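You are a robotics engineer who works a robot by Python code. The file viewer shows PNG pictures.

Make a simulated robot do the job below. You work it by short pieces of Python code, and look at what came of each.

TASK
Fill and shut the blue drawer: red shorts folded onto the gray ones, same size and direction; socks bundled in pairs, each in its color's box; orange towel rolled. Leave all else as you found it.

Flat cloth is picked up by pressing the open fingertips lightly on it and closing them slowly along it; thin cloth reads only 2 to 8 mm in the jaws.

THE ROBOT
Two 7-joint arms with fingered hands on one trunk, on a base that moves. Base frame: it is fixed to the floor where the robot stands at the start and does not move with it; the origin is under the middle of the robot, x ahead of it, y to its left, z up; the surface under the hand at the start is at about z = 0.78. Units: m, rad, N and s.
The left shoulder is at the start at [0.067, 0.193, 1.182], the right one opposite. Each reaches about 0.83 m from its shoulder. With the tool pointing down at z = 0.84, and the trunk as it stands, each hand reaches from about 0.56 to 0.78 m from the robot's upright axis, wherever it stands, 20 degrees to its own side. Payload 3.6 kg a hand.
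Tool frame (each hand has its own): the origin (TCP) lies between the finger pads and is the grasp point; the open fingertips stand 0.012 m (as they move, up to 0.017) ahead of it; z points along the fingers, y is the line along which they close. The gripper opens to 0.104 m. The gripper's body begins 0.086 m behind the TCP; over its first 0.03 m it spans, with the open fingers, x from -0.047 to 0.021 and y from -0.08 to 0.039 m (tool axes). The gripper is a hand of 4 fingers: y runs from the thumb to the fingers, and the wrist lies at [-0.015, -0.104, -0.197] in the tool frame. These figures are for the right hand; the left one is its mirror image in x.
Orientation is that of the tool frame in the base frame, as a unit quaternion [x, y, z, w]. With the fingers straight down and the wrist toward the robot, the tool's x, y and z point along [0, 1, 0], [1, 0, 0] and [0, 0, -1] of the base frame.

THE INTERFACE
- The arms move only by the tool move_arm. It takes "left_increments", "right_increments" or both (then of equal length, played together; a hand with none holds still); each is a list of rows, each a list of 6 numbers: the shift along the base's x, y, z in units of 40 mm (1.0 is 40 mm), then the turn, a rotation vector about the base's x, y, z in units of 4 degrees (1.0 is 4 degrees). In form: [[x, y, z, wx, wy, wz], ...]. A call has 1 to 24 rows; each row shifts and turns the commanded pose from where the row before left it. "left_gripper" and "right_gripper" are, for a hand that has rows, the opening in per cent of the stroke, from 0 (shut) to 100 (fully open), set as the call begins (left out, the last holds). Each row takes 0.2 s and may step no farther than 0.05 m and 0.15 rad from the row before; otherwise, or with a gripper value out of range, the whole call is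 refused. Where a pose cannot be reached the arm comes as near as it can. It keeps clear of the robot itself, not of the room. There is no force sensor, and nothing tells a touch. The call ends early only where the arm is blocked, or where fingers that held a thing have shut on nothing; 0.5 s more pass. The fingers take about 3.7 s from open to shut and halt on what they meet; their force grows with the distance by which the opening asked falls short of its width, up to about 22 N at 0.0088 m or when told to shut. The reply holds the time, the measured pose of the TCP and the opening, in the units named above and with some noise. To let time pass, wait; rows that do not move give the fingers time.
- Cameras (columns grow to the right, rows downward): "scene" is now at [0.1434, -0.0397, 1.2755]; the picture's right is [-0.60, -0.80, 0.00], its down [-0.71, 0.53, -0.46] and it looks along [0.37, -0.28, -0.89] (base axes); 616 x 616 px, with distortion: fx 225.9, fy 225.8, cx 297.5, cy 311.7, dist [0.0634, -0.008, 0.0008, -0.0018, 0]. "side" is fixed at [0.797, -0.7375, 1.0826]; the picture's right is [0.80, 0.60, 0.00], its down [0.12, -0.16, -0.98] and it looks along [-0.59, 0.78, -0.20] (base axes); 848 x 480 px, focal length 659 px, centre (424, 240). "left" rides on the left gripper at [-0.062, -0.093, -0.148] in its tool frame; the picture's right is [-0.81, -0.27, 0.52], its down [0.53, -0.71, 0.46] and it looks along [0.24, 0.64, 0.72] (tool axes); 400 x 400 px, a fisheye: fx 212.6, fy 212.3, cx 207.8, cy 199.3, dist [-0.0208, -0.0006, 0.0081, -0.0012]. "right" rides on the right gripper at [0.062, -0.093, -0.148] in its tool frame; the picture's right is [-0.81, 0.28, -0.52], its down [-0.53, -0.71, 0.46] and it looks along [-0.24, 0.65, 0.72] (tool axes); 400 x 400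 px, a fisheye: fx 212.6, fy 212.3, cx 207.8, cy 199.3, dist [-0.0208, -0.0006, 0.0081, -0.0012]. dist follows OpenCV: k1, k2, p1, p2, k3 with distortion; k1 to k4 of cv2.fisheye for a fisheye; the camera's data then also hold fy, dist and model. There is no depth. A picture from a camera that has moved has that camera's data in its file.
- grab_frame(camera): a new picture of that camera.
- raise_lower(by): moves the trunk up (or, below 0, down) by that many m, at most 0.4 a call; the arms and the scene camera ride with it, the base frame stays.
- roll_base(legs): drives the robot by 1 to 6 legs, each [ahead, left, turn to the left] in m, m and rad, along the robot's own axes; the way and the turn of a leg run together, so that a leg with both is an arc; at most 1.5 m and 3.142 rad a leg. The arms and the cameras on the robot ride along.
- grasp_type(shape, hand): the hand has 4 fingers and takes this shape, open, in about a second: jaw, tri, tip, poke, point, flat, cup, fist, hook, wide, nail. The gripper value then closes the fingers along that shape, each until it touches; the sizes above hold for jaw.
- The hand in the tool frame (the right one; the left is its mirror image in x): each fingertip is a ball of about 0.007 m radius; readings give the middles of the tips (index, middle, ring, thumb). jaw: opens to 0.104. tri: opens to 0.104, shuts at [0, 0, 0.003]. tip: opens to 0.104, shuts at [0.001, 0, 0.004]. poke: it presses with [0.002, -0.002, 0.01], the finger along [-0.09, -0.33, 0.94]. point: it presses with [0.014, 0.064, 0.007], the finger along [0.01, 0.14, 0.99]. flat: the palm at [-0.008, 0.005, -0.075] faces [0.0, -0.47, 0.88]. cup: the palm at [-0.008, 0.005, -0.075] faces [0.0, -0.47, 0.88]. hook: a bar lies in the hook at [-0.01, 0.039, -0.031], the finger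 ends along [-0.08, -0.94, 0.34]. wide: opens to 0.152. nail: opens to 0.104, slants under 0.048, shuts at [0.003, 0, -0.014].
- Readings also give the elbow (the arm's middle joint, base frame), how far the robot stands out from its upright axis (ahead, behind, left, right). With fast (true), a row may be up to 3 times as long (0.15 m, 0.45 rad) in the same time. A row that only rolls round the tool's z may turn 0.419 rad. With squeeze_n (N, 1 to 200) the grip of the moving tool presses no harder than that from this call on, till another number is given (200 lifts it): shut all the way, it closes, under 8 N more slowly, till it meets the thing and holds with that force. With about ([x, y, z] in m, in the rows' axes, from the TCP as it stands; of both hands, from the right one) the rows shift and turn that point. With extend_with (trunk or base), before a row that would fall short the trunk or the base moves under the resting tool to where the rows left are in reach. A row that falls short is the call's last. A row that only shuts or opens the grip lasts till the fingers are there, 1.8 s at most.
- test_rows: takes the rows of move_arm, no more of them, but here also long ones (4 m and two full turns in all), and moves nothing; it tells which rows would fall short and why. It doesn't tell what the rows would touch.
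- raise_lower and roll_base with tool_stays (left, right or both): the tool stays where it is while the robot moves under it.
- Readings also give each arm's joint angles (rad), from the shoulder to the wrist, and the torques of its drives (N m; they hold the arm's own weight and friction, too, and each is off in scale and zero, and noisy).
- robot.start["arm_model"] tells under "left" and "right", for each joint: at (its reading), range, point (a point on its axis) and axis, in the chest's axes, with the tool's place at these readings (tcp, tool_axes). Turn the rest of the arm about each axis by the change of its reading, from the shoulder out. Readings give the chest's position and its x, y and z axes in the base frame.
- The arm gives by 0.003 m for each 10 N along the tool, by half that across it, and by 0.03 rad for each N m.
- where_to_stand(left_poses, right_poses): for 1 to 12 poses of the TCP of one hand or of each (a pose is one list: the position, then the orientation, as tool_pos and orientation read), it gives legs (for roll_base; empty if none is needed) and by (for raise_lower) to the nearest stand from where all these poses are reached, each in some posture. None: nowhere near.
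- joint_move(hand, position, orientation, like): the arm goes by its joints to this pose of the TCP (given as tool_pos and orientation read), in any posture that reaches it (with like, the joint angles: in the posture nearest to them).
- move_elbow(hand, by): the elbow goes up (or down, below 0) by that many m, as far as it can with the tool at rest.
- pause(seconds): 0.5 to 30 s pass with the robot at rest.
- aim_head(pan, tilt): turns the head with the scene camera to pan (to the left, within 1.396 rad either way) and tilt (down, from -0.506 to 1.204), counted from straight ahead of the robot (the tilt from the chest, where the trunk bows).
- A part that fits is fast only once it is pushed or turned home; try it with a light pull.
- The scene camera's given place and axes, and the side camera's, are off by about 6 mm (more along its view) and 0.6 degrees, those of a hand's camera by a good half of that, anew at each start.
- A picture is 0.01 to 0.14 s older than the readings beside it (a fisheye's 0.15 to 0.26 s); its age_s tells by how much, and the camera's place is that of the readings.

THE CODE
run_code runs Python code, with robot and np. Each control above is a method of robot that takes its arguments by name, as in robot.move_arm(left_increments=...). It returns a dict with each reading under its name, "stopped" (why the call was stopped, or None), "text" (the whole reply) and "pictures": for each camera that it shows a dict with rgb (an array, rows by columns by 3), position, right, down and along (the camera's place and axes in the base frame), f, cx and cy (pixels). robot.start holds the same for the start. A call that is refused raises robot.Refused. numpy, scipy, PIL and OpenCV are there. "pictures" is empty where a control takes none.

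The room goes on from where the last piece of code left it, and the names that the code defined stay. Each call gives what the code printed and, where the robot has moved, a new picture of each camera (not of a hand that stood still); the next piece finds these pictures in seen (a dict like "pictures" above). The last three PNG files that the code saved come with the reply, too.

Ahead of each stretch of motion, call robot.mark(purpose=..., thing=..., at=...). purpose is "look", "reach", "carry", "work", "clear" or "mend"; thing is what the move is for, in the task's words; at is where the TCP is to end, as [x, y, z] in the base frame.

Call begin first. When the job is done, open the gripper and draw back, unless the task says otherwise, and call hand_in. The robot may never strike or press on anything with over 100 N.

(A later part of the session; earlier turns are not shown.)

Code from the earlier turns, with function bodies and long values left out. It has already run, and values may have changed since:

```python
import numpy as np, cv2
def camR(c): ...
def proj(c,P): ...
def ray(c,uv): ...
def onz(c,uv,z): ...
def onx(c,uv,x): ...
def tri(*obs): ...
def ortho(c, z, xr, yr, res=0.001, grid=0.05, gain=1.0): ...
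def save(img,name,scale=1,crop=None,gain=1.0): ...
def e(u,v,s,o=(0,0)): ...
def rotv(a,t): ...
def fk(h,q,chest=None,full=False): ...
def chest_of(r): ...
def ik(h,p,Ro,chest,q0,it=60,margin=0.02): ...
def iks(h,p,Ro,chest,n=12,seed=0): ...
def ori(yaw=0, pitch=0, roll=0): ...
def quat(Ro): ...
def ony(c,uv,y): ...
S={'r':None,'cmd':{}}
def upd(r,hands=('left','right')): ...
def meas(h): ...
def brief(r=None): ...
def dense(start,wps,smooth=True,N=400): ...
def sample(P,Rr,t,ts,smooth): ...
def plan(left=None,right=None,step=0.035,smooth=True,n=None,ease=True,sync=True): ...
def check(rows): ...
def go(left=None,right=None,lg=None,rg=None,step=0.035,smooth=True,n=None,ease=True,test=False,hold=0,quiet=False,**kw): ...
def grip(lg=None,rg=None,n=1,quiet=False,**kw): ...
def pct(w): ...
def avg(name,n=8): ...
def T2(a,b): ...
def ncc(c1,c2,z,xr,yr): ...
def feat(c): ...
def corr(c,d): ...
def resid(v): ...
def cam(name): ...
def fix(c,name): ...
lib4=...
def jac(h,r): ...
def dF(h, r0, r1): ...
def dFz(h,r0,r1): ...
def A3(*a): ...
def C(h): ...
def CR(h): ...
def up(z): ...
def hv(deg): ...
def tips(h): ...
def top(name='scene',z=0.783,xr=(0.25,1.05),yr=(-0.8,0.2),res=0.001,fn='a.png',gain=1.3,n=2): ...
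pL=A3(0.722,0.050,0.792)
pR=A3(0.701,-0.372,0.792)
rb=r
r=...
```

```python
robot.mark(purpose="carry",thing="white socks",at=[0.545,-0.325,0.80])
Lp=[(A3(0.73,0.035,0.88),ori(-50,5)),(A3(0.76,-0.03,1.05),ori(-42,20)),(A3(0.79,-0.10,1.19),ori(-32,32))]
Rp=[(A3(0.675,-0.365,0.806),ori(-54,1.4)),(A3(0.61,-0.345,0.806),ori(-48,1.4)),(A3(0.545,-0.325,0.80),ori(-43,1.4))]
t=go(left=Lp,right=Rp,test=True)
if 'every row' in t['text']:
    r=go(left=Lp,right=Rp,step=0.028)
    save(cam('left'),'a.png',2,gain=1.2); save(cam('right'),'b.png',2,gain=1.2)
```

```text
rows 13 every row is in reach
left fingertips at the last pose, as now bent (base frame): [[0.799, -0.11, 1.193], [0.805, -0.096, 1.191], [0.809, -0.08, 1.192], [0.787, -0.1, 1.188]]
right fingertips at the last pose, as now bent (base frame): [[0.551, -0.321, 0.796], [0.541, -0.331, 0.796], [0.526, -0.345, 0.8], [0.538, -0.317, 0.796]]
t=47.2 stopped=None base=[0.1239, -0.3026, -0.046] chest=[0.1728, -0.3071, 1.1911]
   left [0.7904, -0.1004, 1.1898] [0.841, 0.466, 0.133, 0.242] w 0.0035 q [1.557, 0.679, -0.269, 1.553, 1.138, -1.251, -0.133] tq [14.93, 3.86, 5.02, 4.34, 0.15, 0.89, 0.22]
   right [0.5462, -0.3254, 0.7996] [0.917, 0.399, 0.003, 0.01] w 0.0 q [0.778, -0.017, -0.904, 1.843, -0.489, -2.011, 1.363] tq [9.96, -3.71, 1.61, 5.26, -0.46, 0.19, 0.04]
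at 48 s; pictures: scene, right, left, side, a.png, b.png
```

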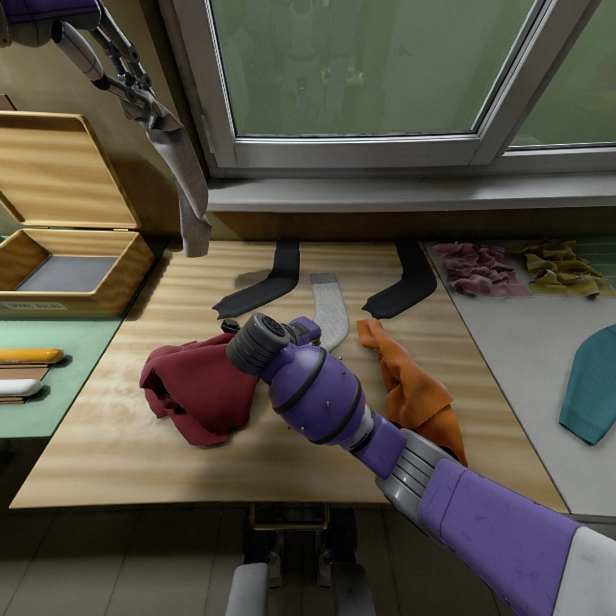

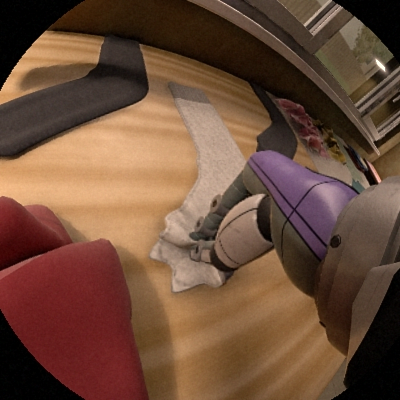

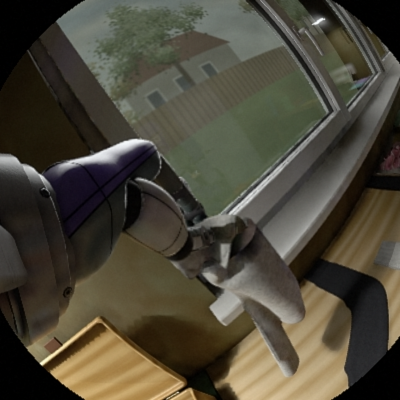

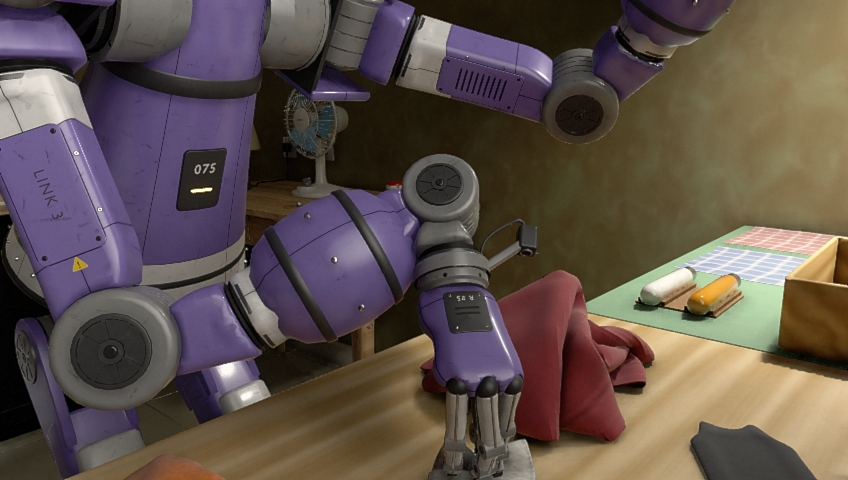

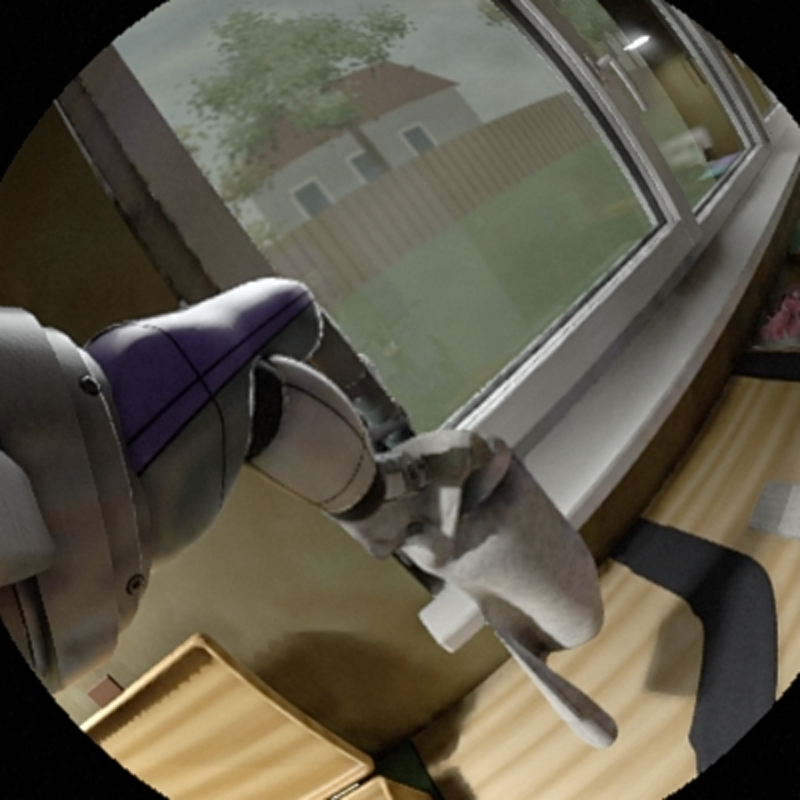

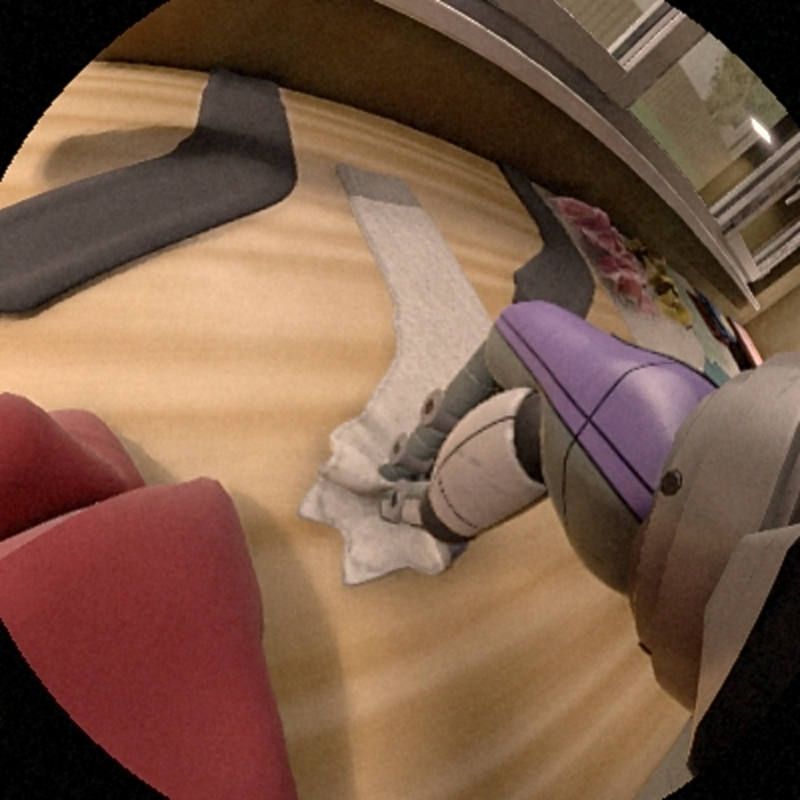

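```python
robot.mark(purpose="clear",thing="white sock",at=[0.58,-0.58,0.93])
p=C('right'); p[2]=0.7955
r=go(right=[p],rg=pct(0.055),n=1,hold=6,quiet=True); print(r['right_width'])
r=go(right=[(p+A3(0.003,-0.01,0.05),ori(-40,3)),(A3(0.56,-0.47,0.91),ori(-5,8)),(A3(0.58,-0.59,0.93),ori(25,10))],step=0.04)
cS=top('scene',xr=(0.4,1.0),yr=(-0.7,0.05),res=0.0008); cR=avg('right',2); cL=avg('left',2)
save(cS,'b.png',4,(80,60,280,290),gain=1.5); save(cR,'c.png',3,gain=1.3)
```

```text
0.0547
t=52.2 stopped=None base=[0.1239, -0.3026, -0.046] chest=[0.1728, -0.3071, 1.191]
   left [0.7905, -0.1005, 1.1895] [0.841, 0.466, 0.133, 0.242] w 0.0035 q [1.557, 0.677, -0.269, 1.553, 1.138, -1.251, -0.133] tq [15.6, 3.17, 4.71, 4.13, 0.11, 0.9, 0.21]
   right [0.5805, -0.5896, 0.9294] [0.535, 0.84, 0.075, 0.047] w 0.0547 q [0.546, 0.808, 0.108, 2.168, 1.028, -1.29, -0.063] tq [8.13, 5.5, 5.36, 3.68, 0.04, 0.81, 0.03]
at 52 s; pictures: scene, right, side, a.png, b.png, c.png
```

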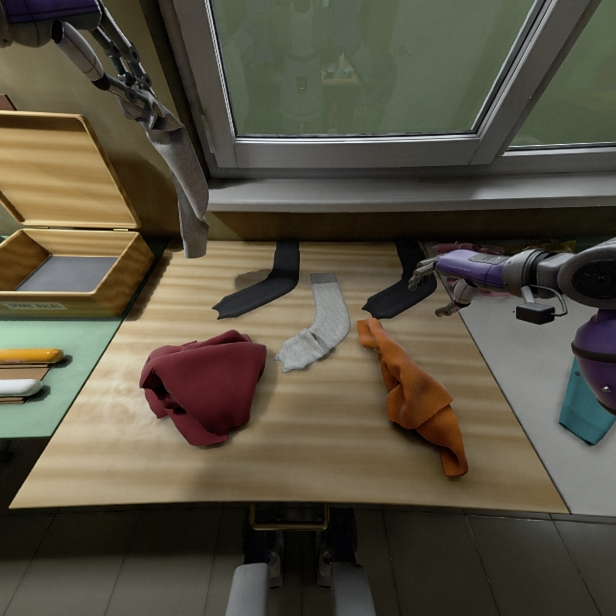

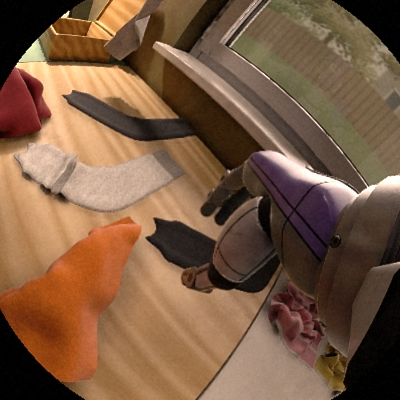

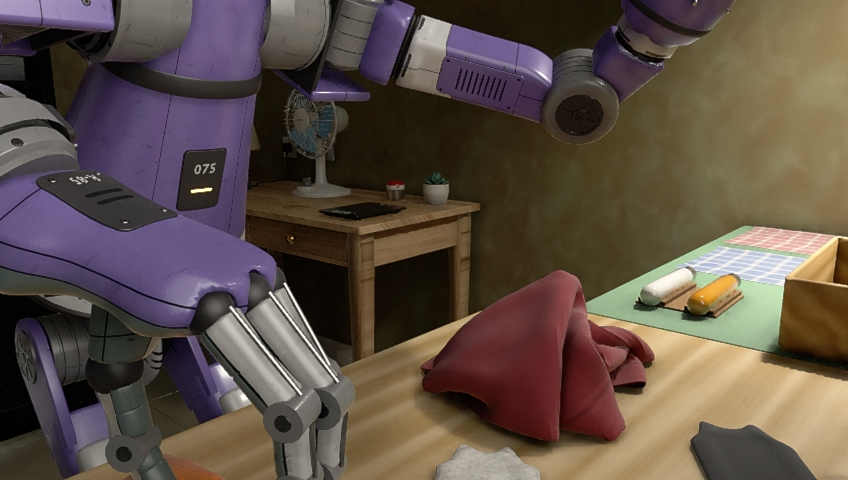

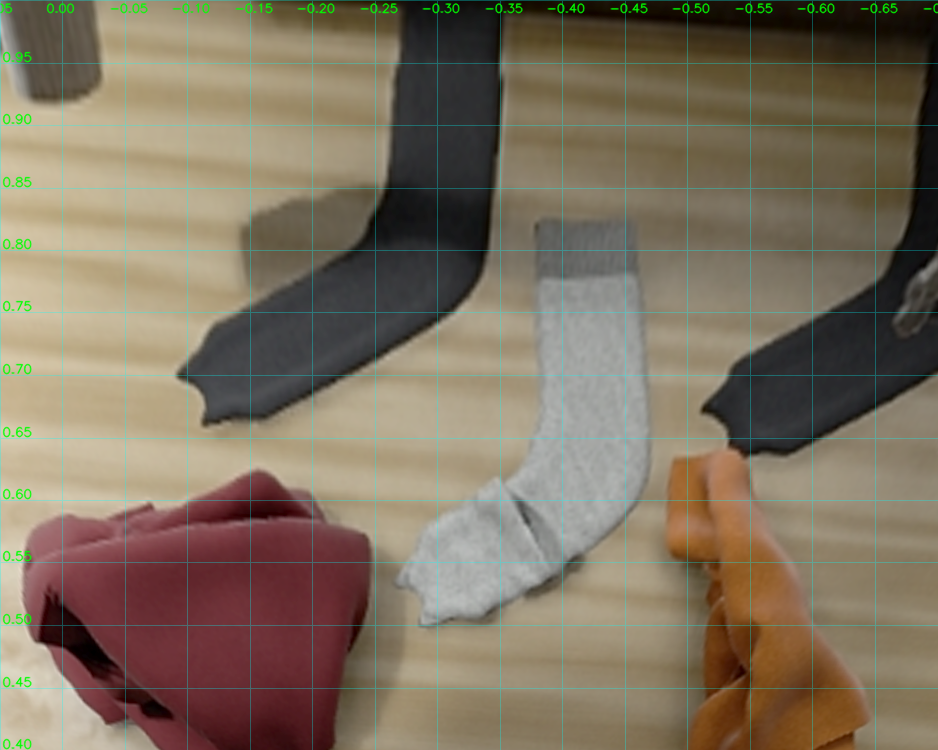

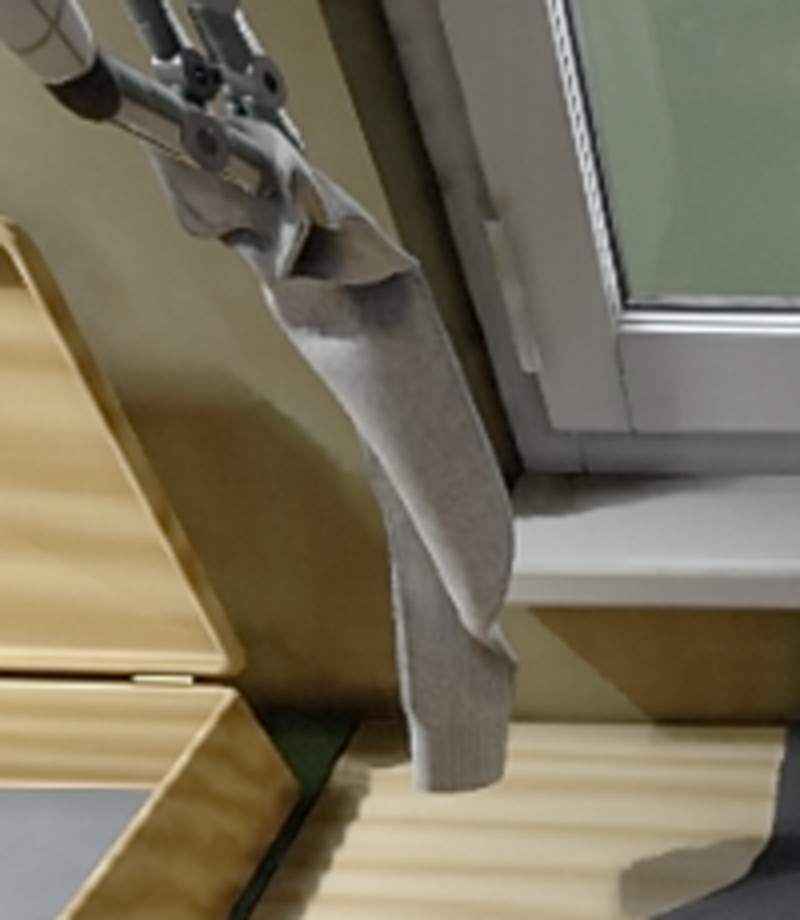

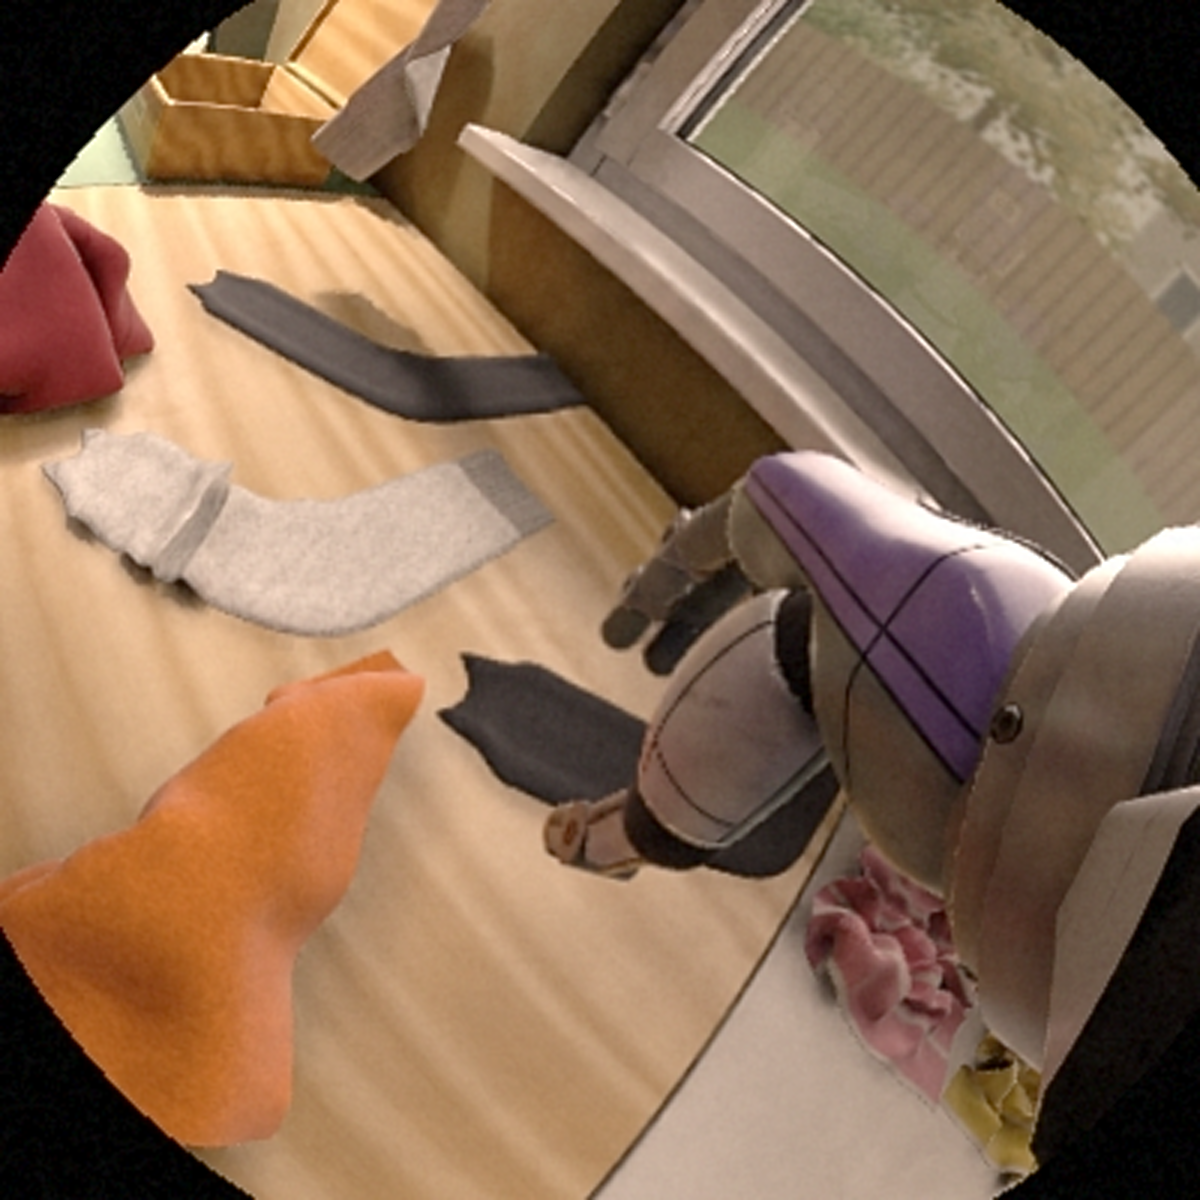

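```python
o2=(80,60)
print(tri((cS,e(415,785,4,o2)),(cR,e(313,140,3))),tri((cS,e(503,783,4,o2)),(cR,e(362,180,3))))
print('alt',tri((cS,e(415,785,4,o2)),(cR,e(362,180,3))),tri((cS,e(503,783,4,o2)),(cR,e(313,140,3))))
print('heel',tri((cS,e(492,640,4,o2)),(cR,e(408,62,3))),tri((cS,e(517,665,4,o2)),(cR,e(418,140,3))))
save(cL,'a.png',5,(170,190,340,390),gain=1.6); save(cR,'b.png',8,(90,0,190,80),gain=1.4)
```

```text
(array([ 0.7796, -0.0432,  0.9   ]), [0.0009, 0.0009]) (array([ 0.8227, -0.0823,  0.8733]), [0.0053, 0.0053])
alt (array([0.8811, 0.0038, 0.8365]), [0.013, 0.013]) (array([ 0.7406, -0.1127,  0.9246]), [0.0057, 0.0057])
heel (array([ 0.7749, -0.1285,  1.0053]), [0.0032, 0.0032]) (array([ 0.8506, -0.1064,  0.9366]), [0.0025, 0.0025])
at 52 s; pictures: a.png, b.png
```

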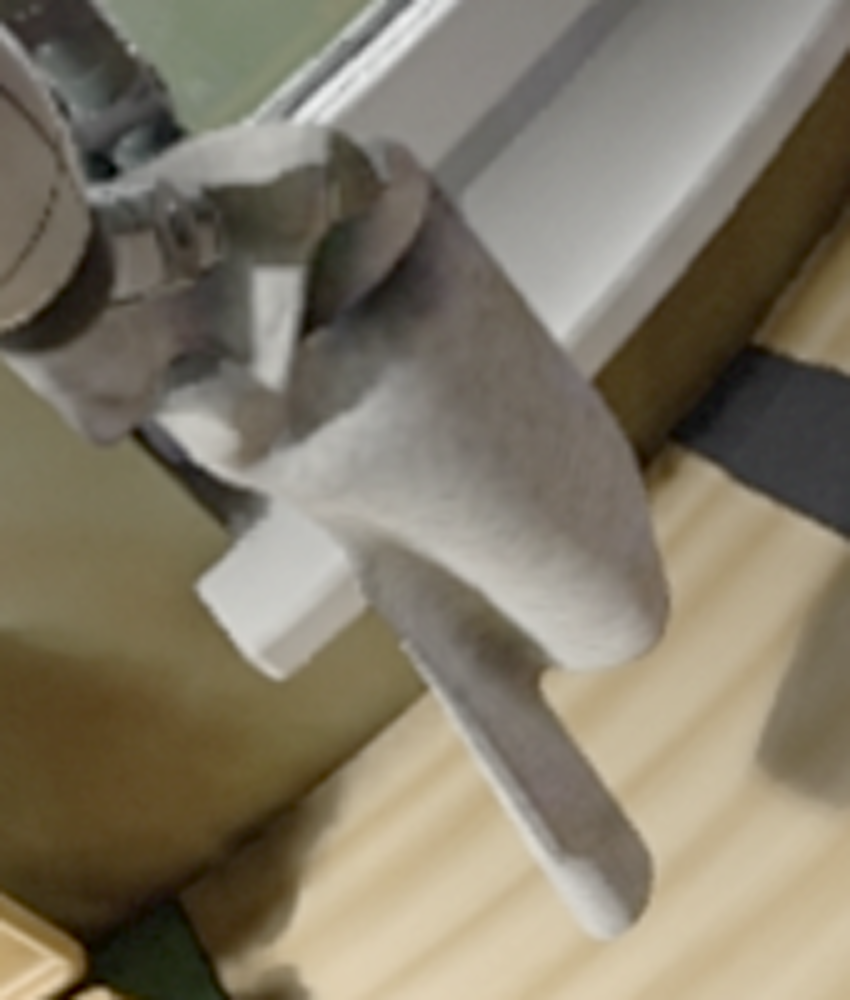

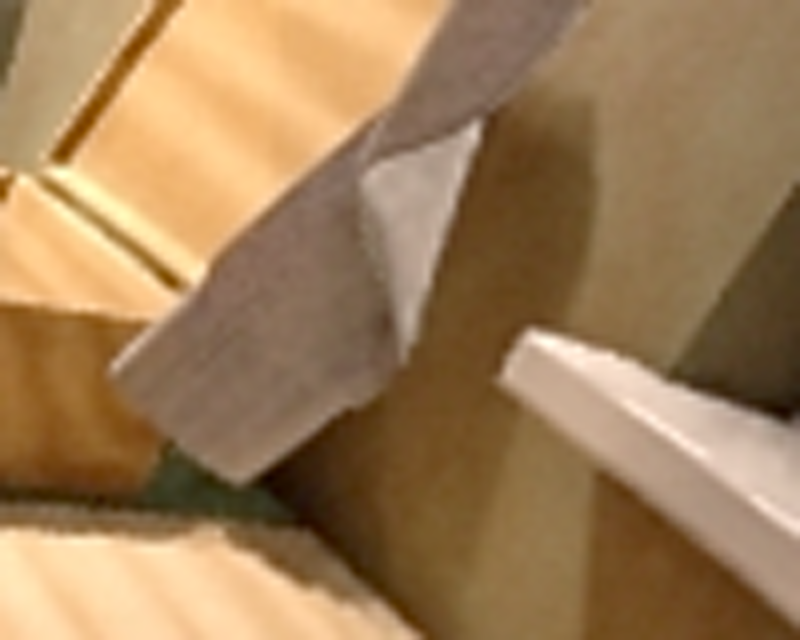

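```python
robot.mark(purpose="carry",thing="white sock",at=[0.548,-0.327,0.803])
Lp=[(A3(0.81,-0.30,1.16),ori(-55,34)),(A3(0.818,-0.43,1.105),ori(-68,34)),(A3(0.79,-0.44,1.065),ori(-68,31)),(A3(0.735,-0.44,1.015),ori(-66,26))]
t=go(left=Lp,test=True)
if 'every row' in t['text']:
    r=go(left=Lp,step=0.022)
    cS=top('scene',xr=(0.4,1.0),yr=(-0.7,0.05),res=0.0008); cR=avg('right',2); save(cR,'b.png',3,gain=1.3)
```

```text
rows 14 every row is in reach
left fingertips at the last pose, as now bent (base frame): [[0.739, -0.453, 1.015], [0.75, -0.445, 1.015], [0.761, -0.432, 1.015], [0.734, -0.439, 1.013]]
t=57.3 stopped=None base=[0.1239, -0.3026, -0.046] chest=[0.1727, -0.307, 1.1915]
   left [0.7347, -0.4403, 1.0143] [0.953, 0.204, 0.048, 0.219] w 0.0032 q [1.45, 0.15, -0.681, 1.379, 1.121, -1.035, -0.384] tq [17.43, -1.62, 5.09, 5.22, 0.34, 0.77, 0.12]
   right [0.5805, -0.5895, 0.9294] [0.535, 0.84, 0.075, 0.047] w 0.0547 q [0.545, 0.806, 0.108, 2.166, 1.028, -1.29, -0.065] tq [8.0, 5.53, 5.14, 3.28, 0.05, 0.83, 0.06]
at 58 s; pictures: scene, left, side, a.png, b.png
```

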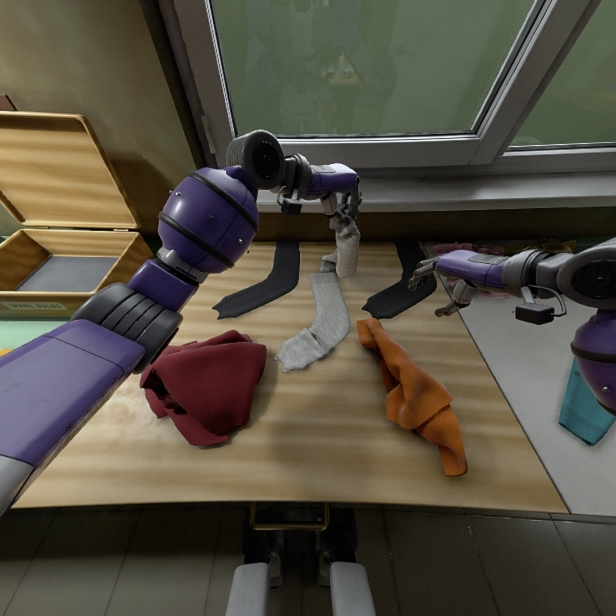

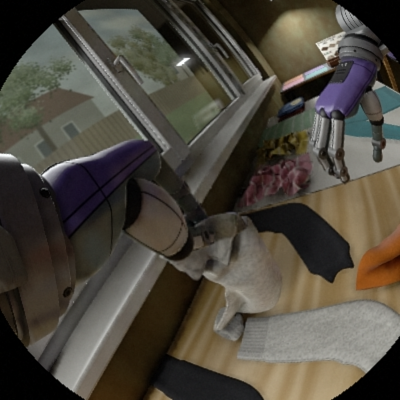

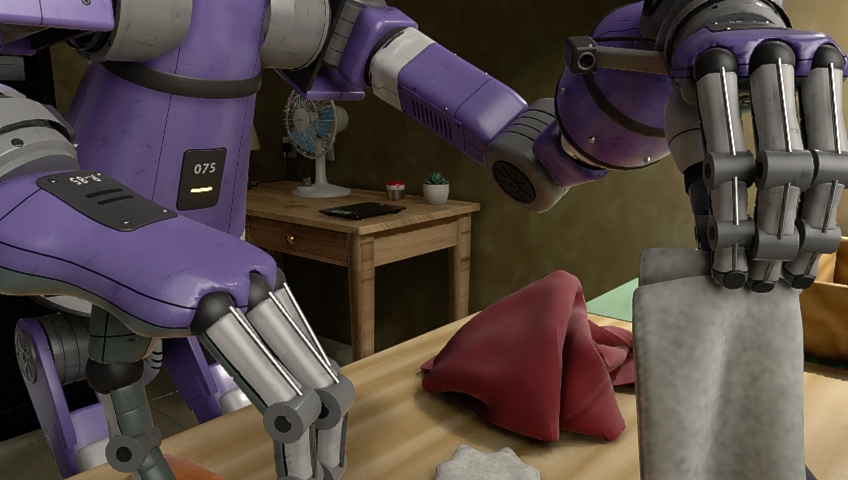

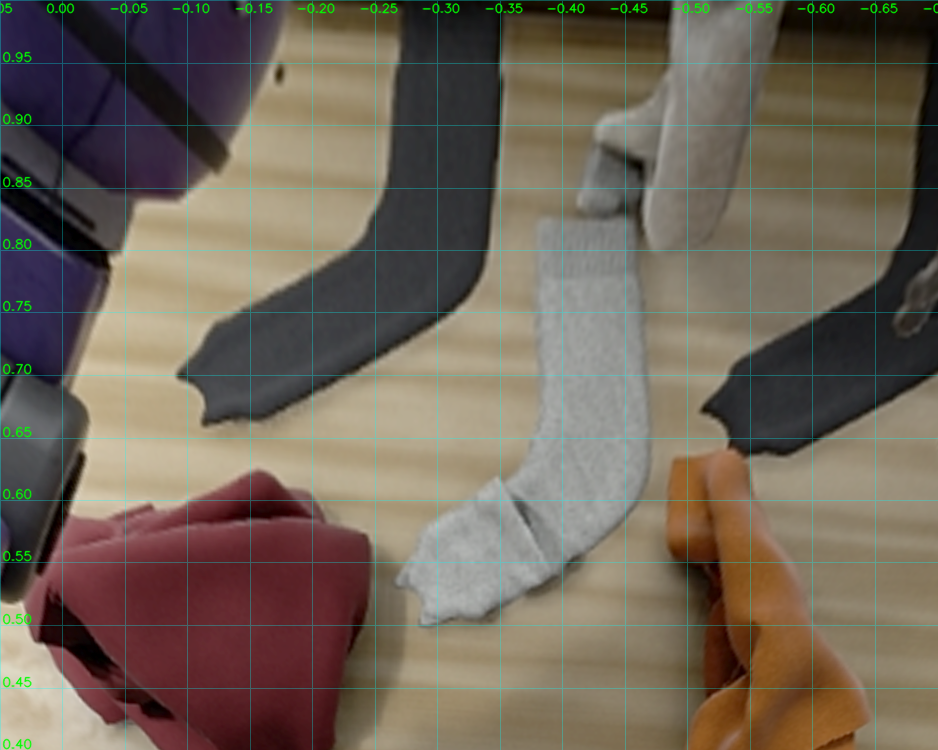

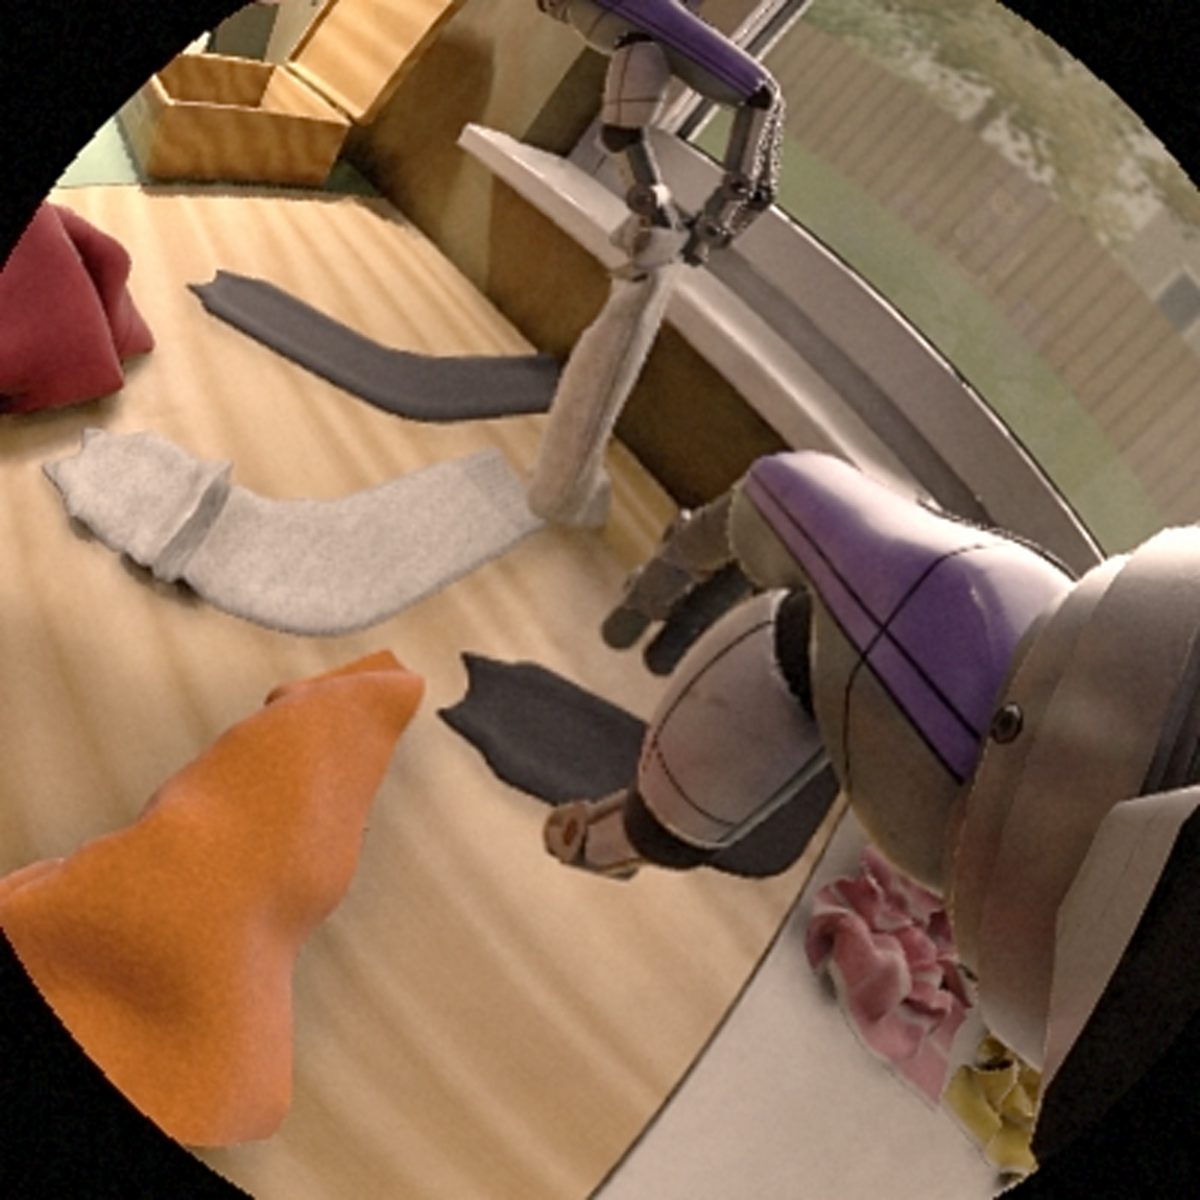

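```python
cL=avg('left',3); save(cL,'a.png',6,(160,190,330,380),gain=1.5); save(cS,'b.png',10,(300,180,390,300),gain=1.5)
```

```text
at 58 s; pictures: a.png, b.png
```

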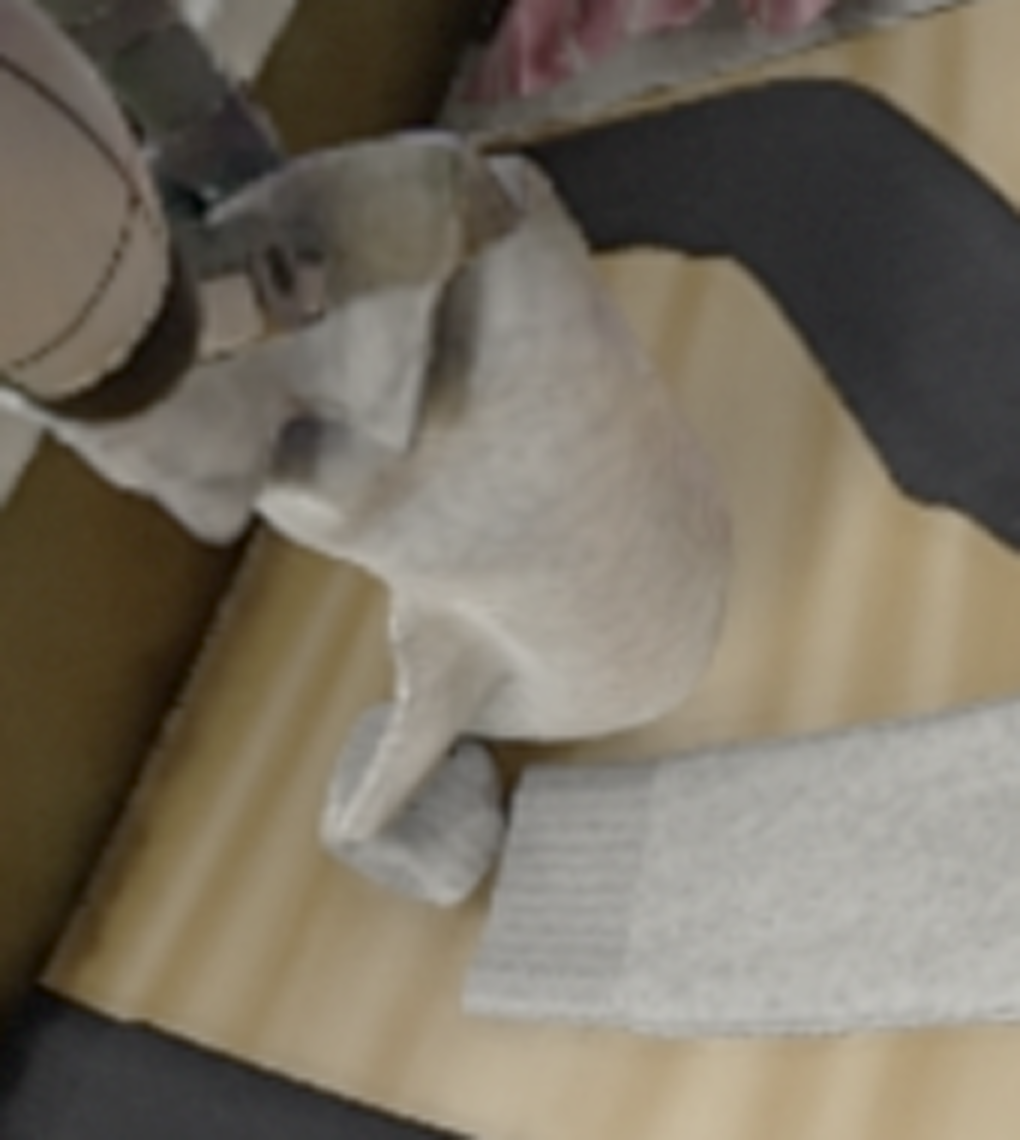

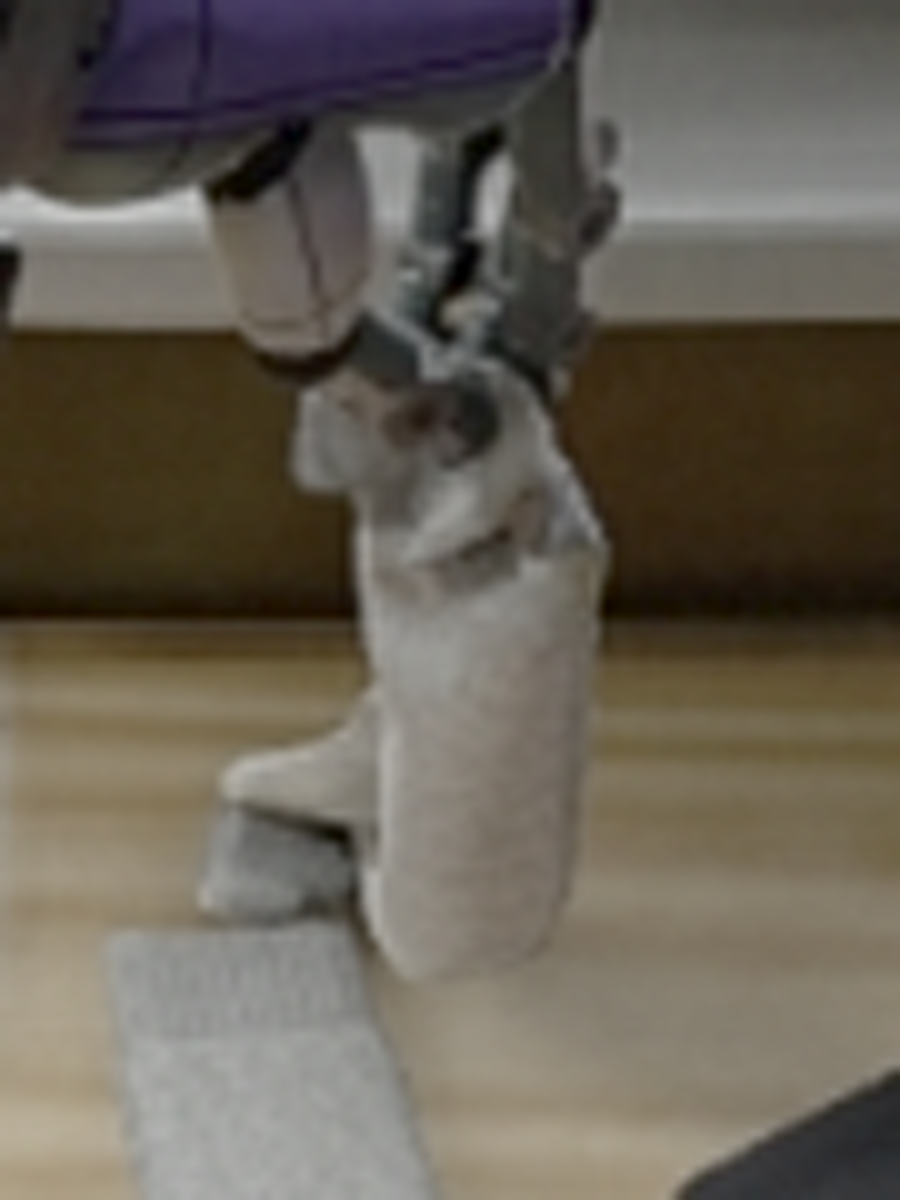

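```python
Lp=[(A3(0.66,-0.42,0.96),ori(-60,18)),(A3(0.59,-0.37,0.885),ori(-54,10)),(A3(0.548,-0.328,0.815),ori(-50,3))]
t=go(left=Lp,test=True)
if 'every row' in t['text']:
    r=go(left=Lp,step=0.022)
    cS=top('scene',xr=(0.4,1.0),yr=(-0.7,0.05),res=0.0008); cR=top('right',xr=(0.45,0.95),yr=(-0.6,-0.2),res=0.0005,fn='b.png'); save(cam('left'),'c.png',2.5,gain=1.3)
```

```text
rows 9 every row is in reach
left fingertips at the last pose, as now bent (base frame): [[0.555, -0.339, 0.81], [0.562, -0.328, 0.811], [0.57, -0.313, 0.814], [0.545, -0.328, 0.814]]
t=61.0 stopped=None base=[0.1239, -0.3026, -0.046] chest=[0.1728, -0.3072, 1.1912]
   left [0.5484, -0.3285, 0.8147] [0.939, 0.344, 0.008, 0.023] w 0.0016 q [0.916, 0.511, -0.883, 2.077, 0.543, -1.223, 0.243] tq [10.61, 0.88, 4.92, 5.68, -0.07, 0.51, 0.14]
   right [0.5805, -0.5896, 0.9293] [0.535, 0.84, 0.075, 0.047] w 0.0547 q [0.546, 0.808, 0.108, 2.168, 1.028, -1.29, -0.065] tq [8.52, 5.92, 5.41, 3.27, 0.05, 0.85, 0.04]
at 61 s; pictures: scene, left, side, a.png, b.png, c.png
```

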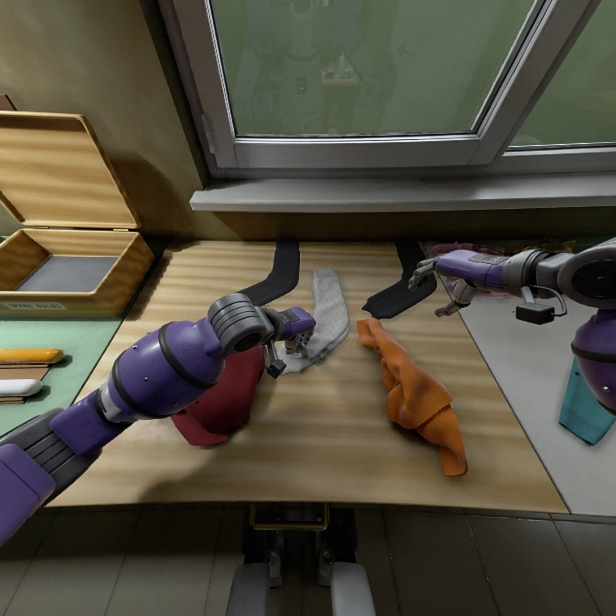

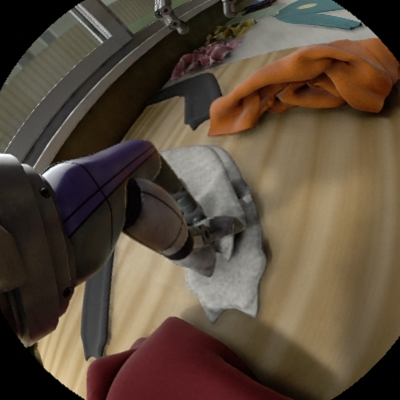

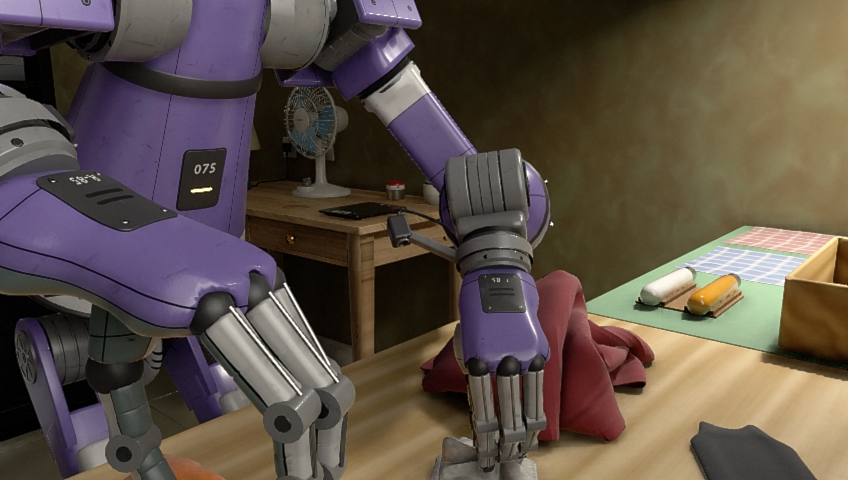

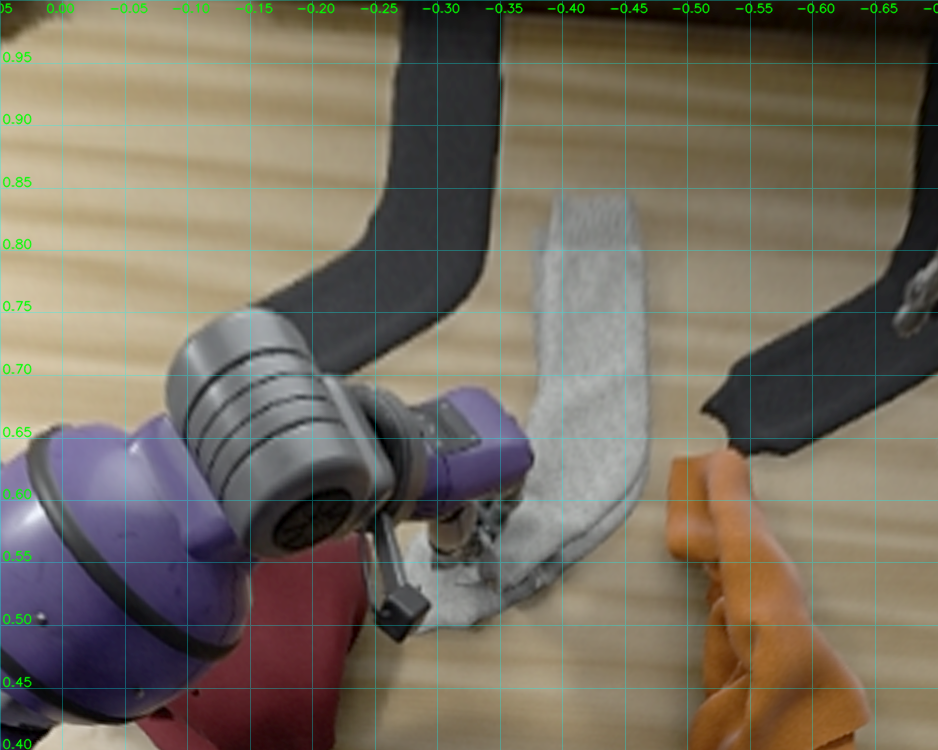

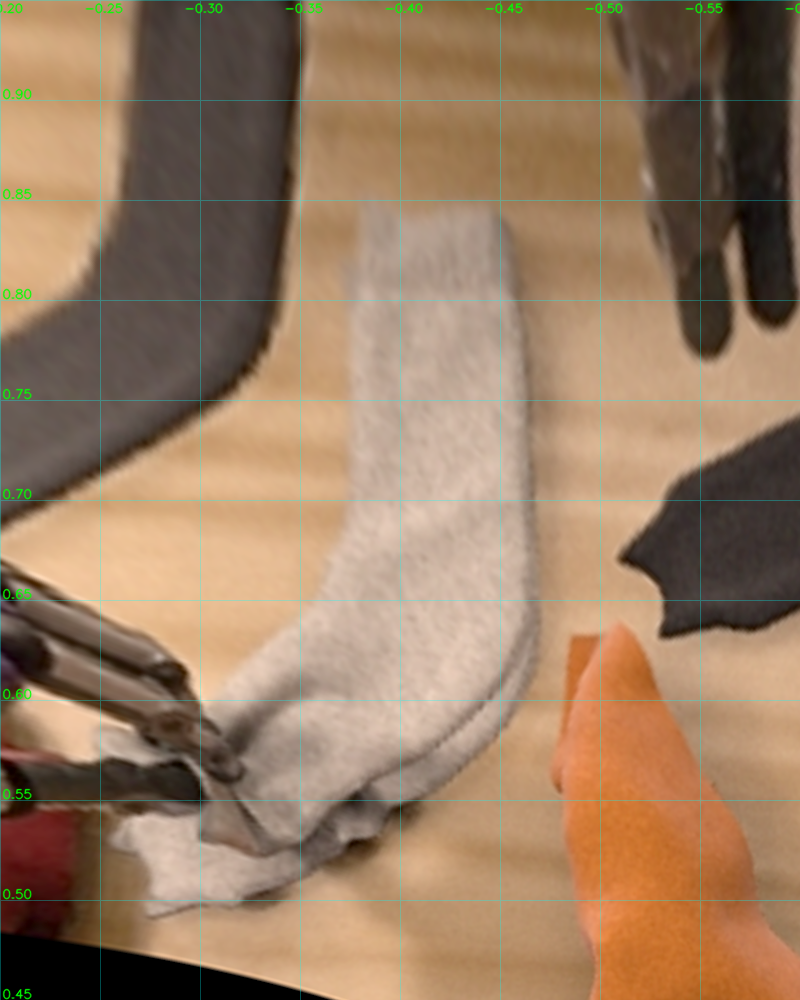

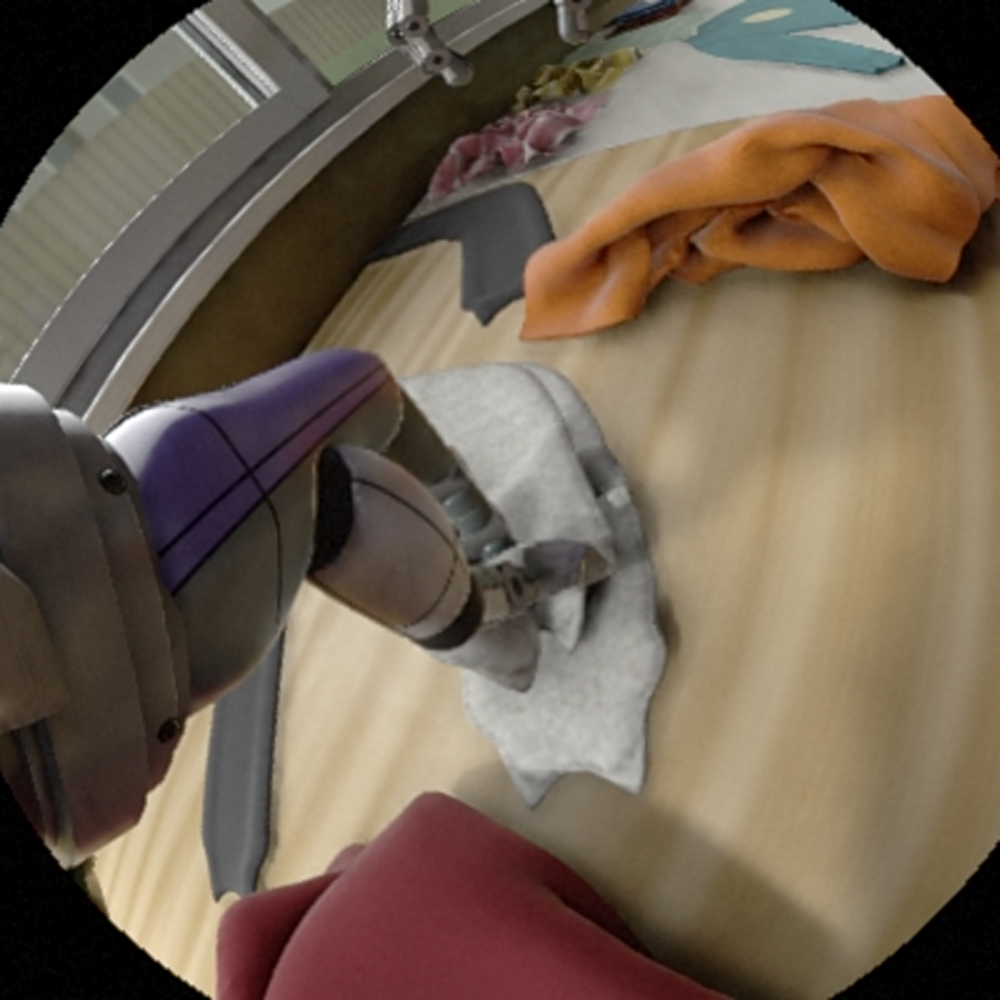

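```python
robot.mark(purpose="work",thing="white socks",at=[0.54,-0.316,0.794])
r=go(left=[(A3(0.538,-0.318,0.806),ori(-55,1.4))],n=2,quiet=True)
r=grip(lg=pct(0.06),quiet=True); rb=r; print(r['left_width'])
save(cam('left'),'a.png',2.5,gain=1.3); cR=top('right',xr=(0.45,0.75),yr=(-0.5,-0.2),res=0.0004,fn='b.png')
```

```text
0.0592
at 63 s; pictures: scene, left, side, a.png, b.png
```

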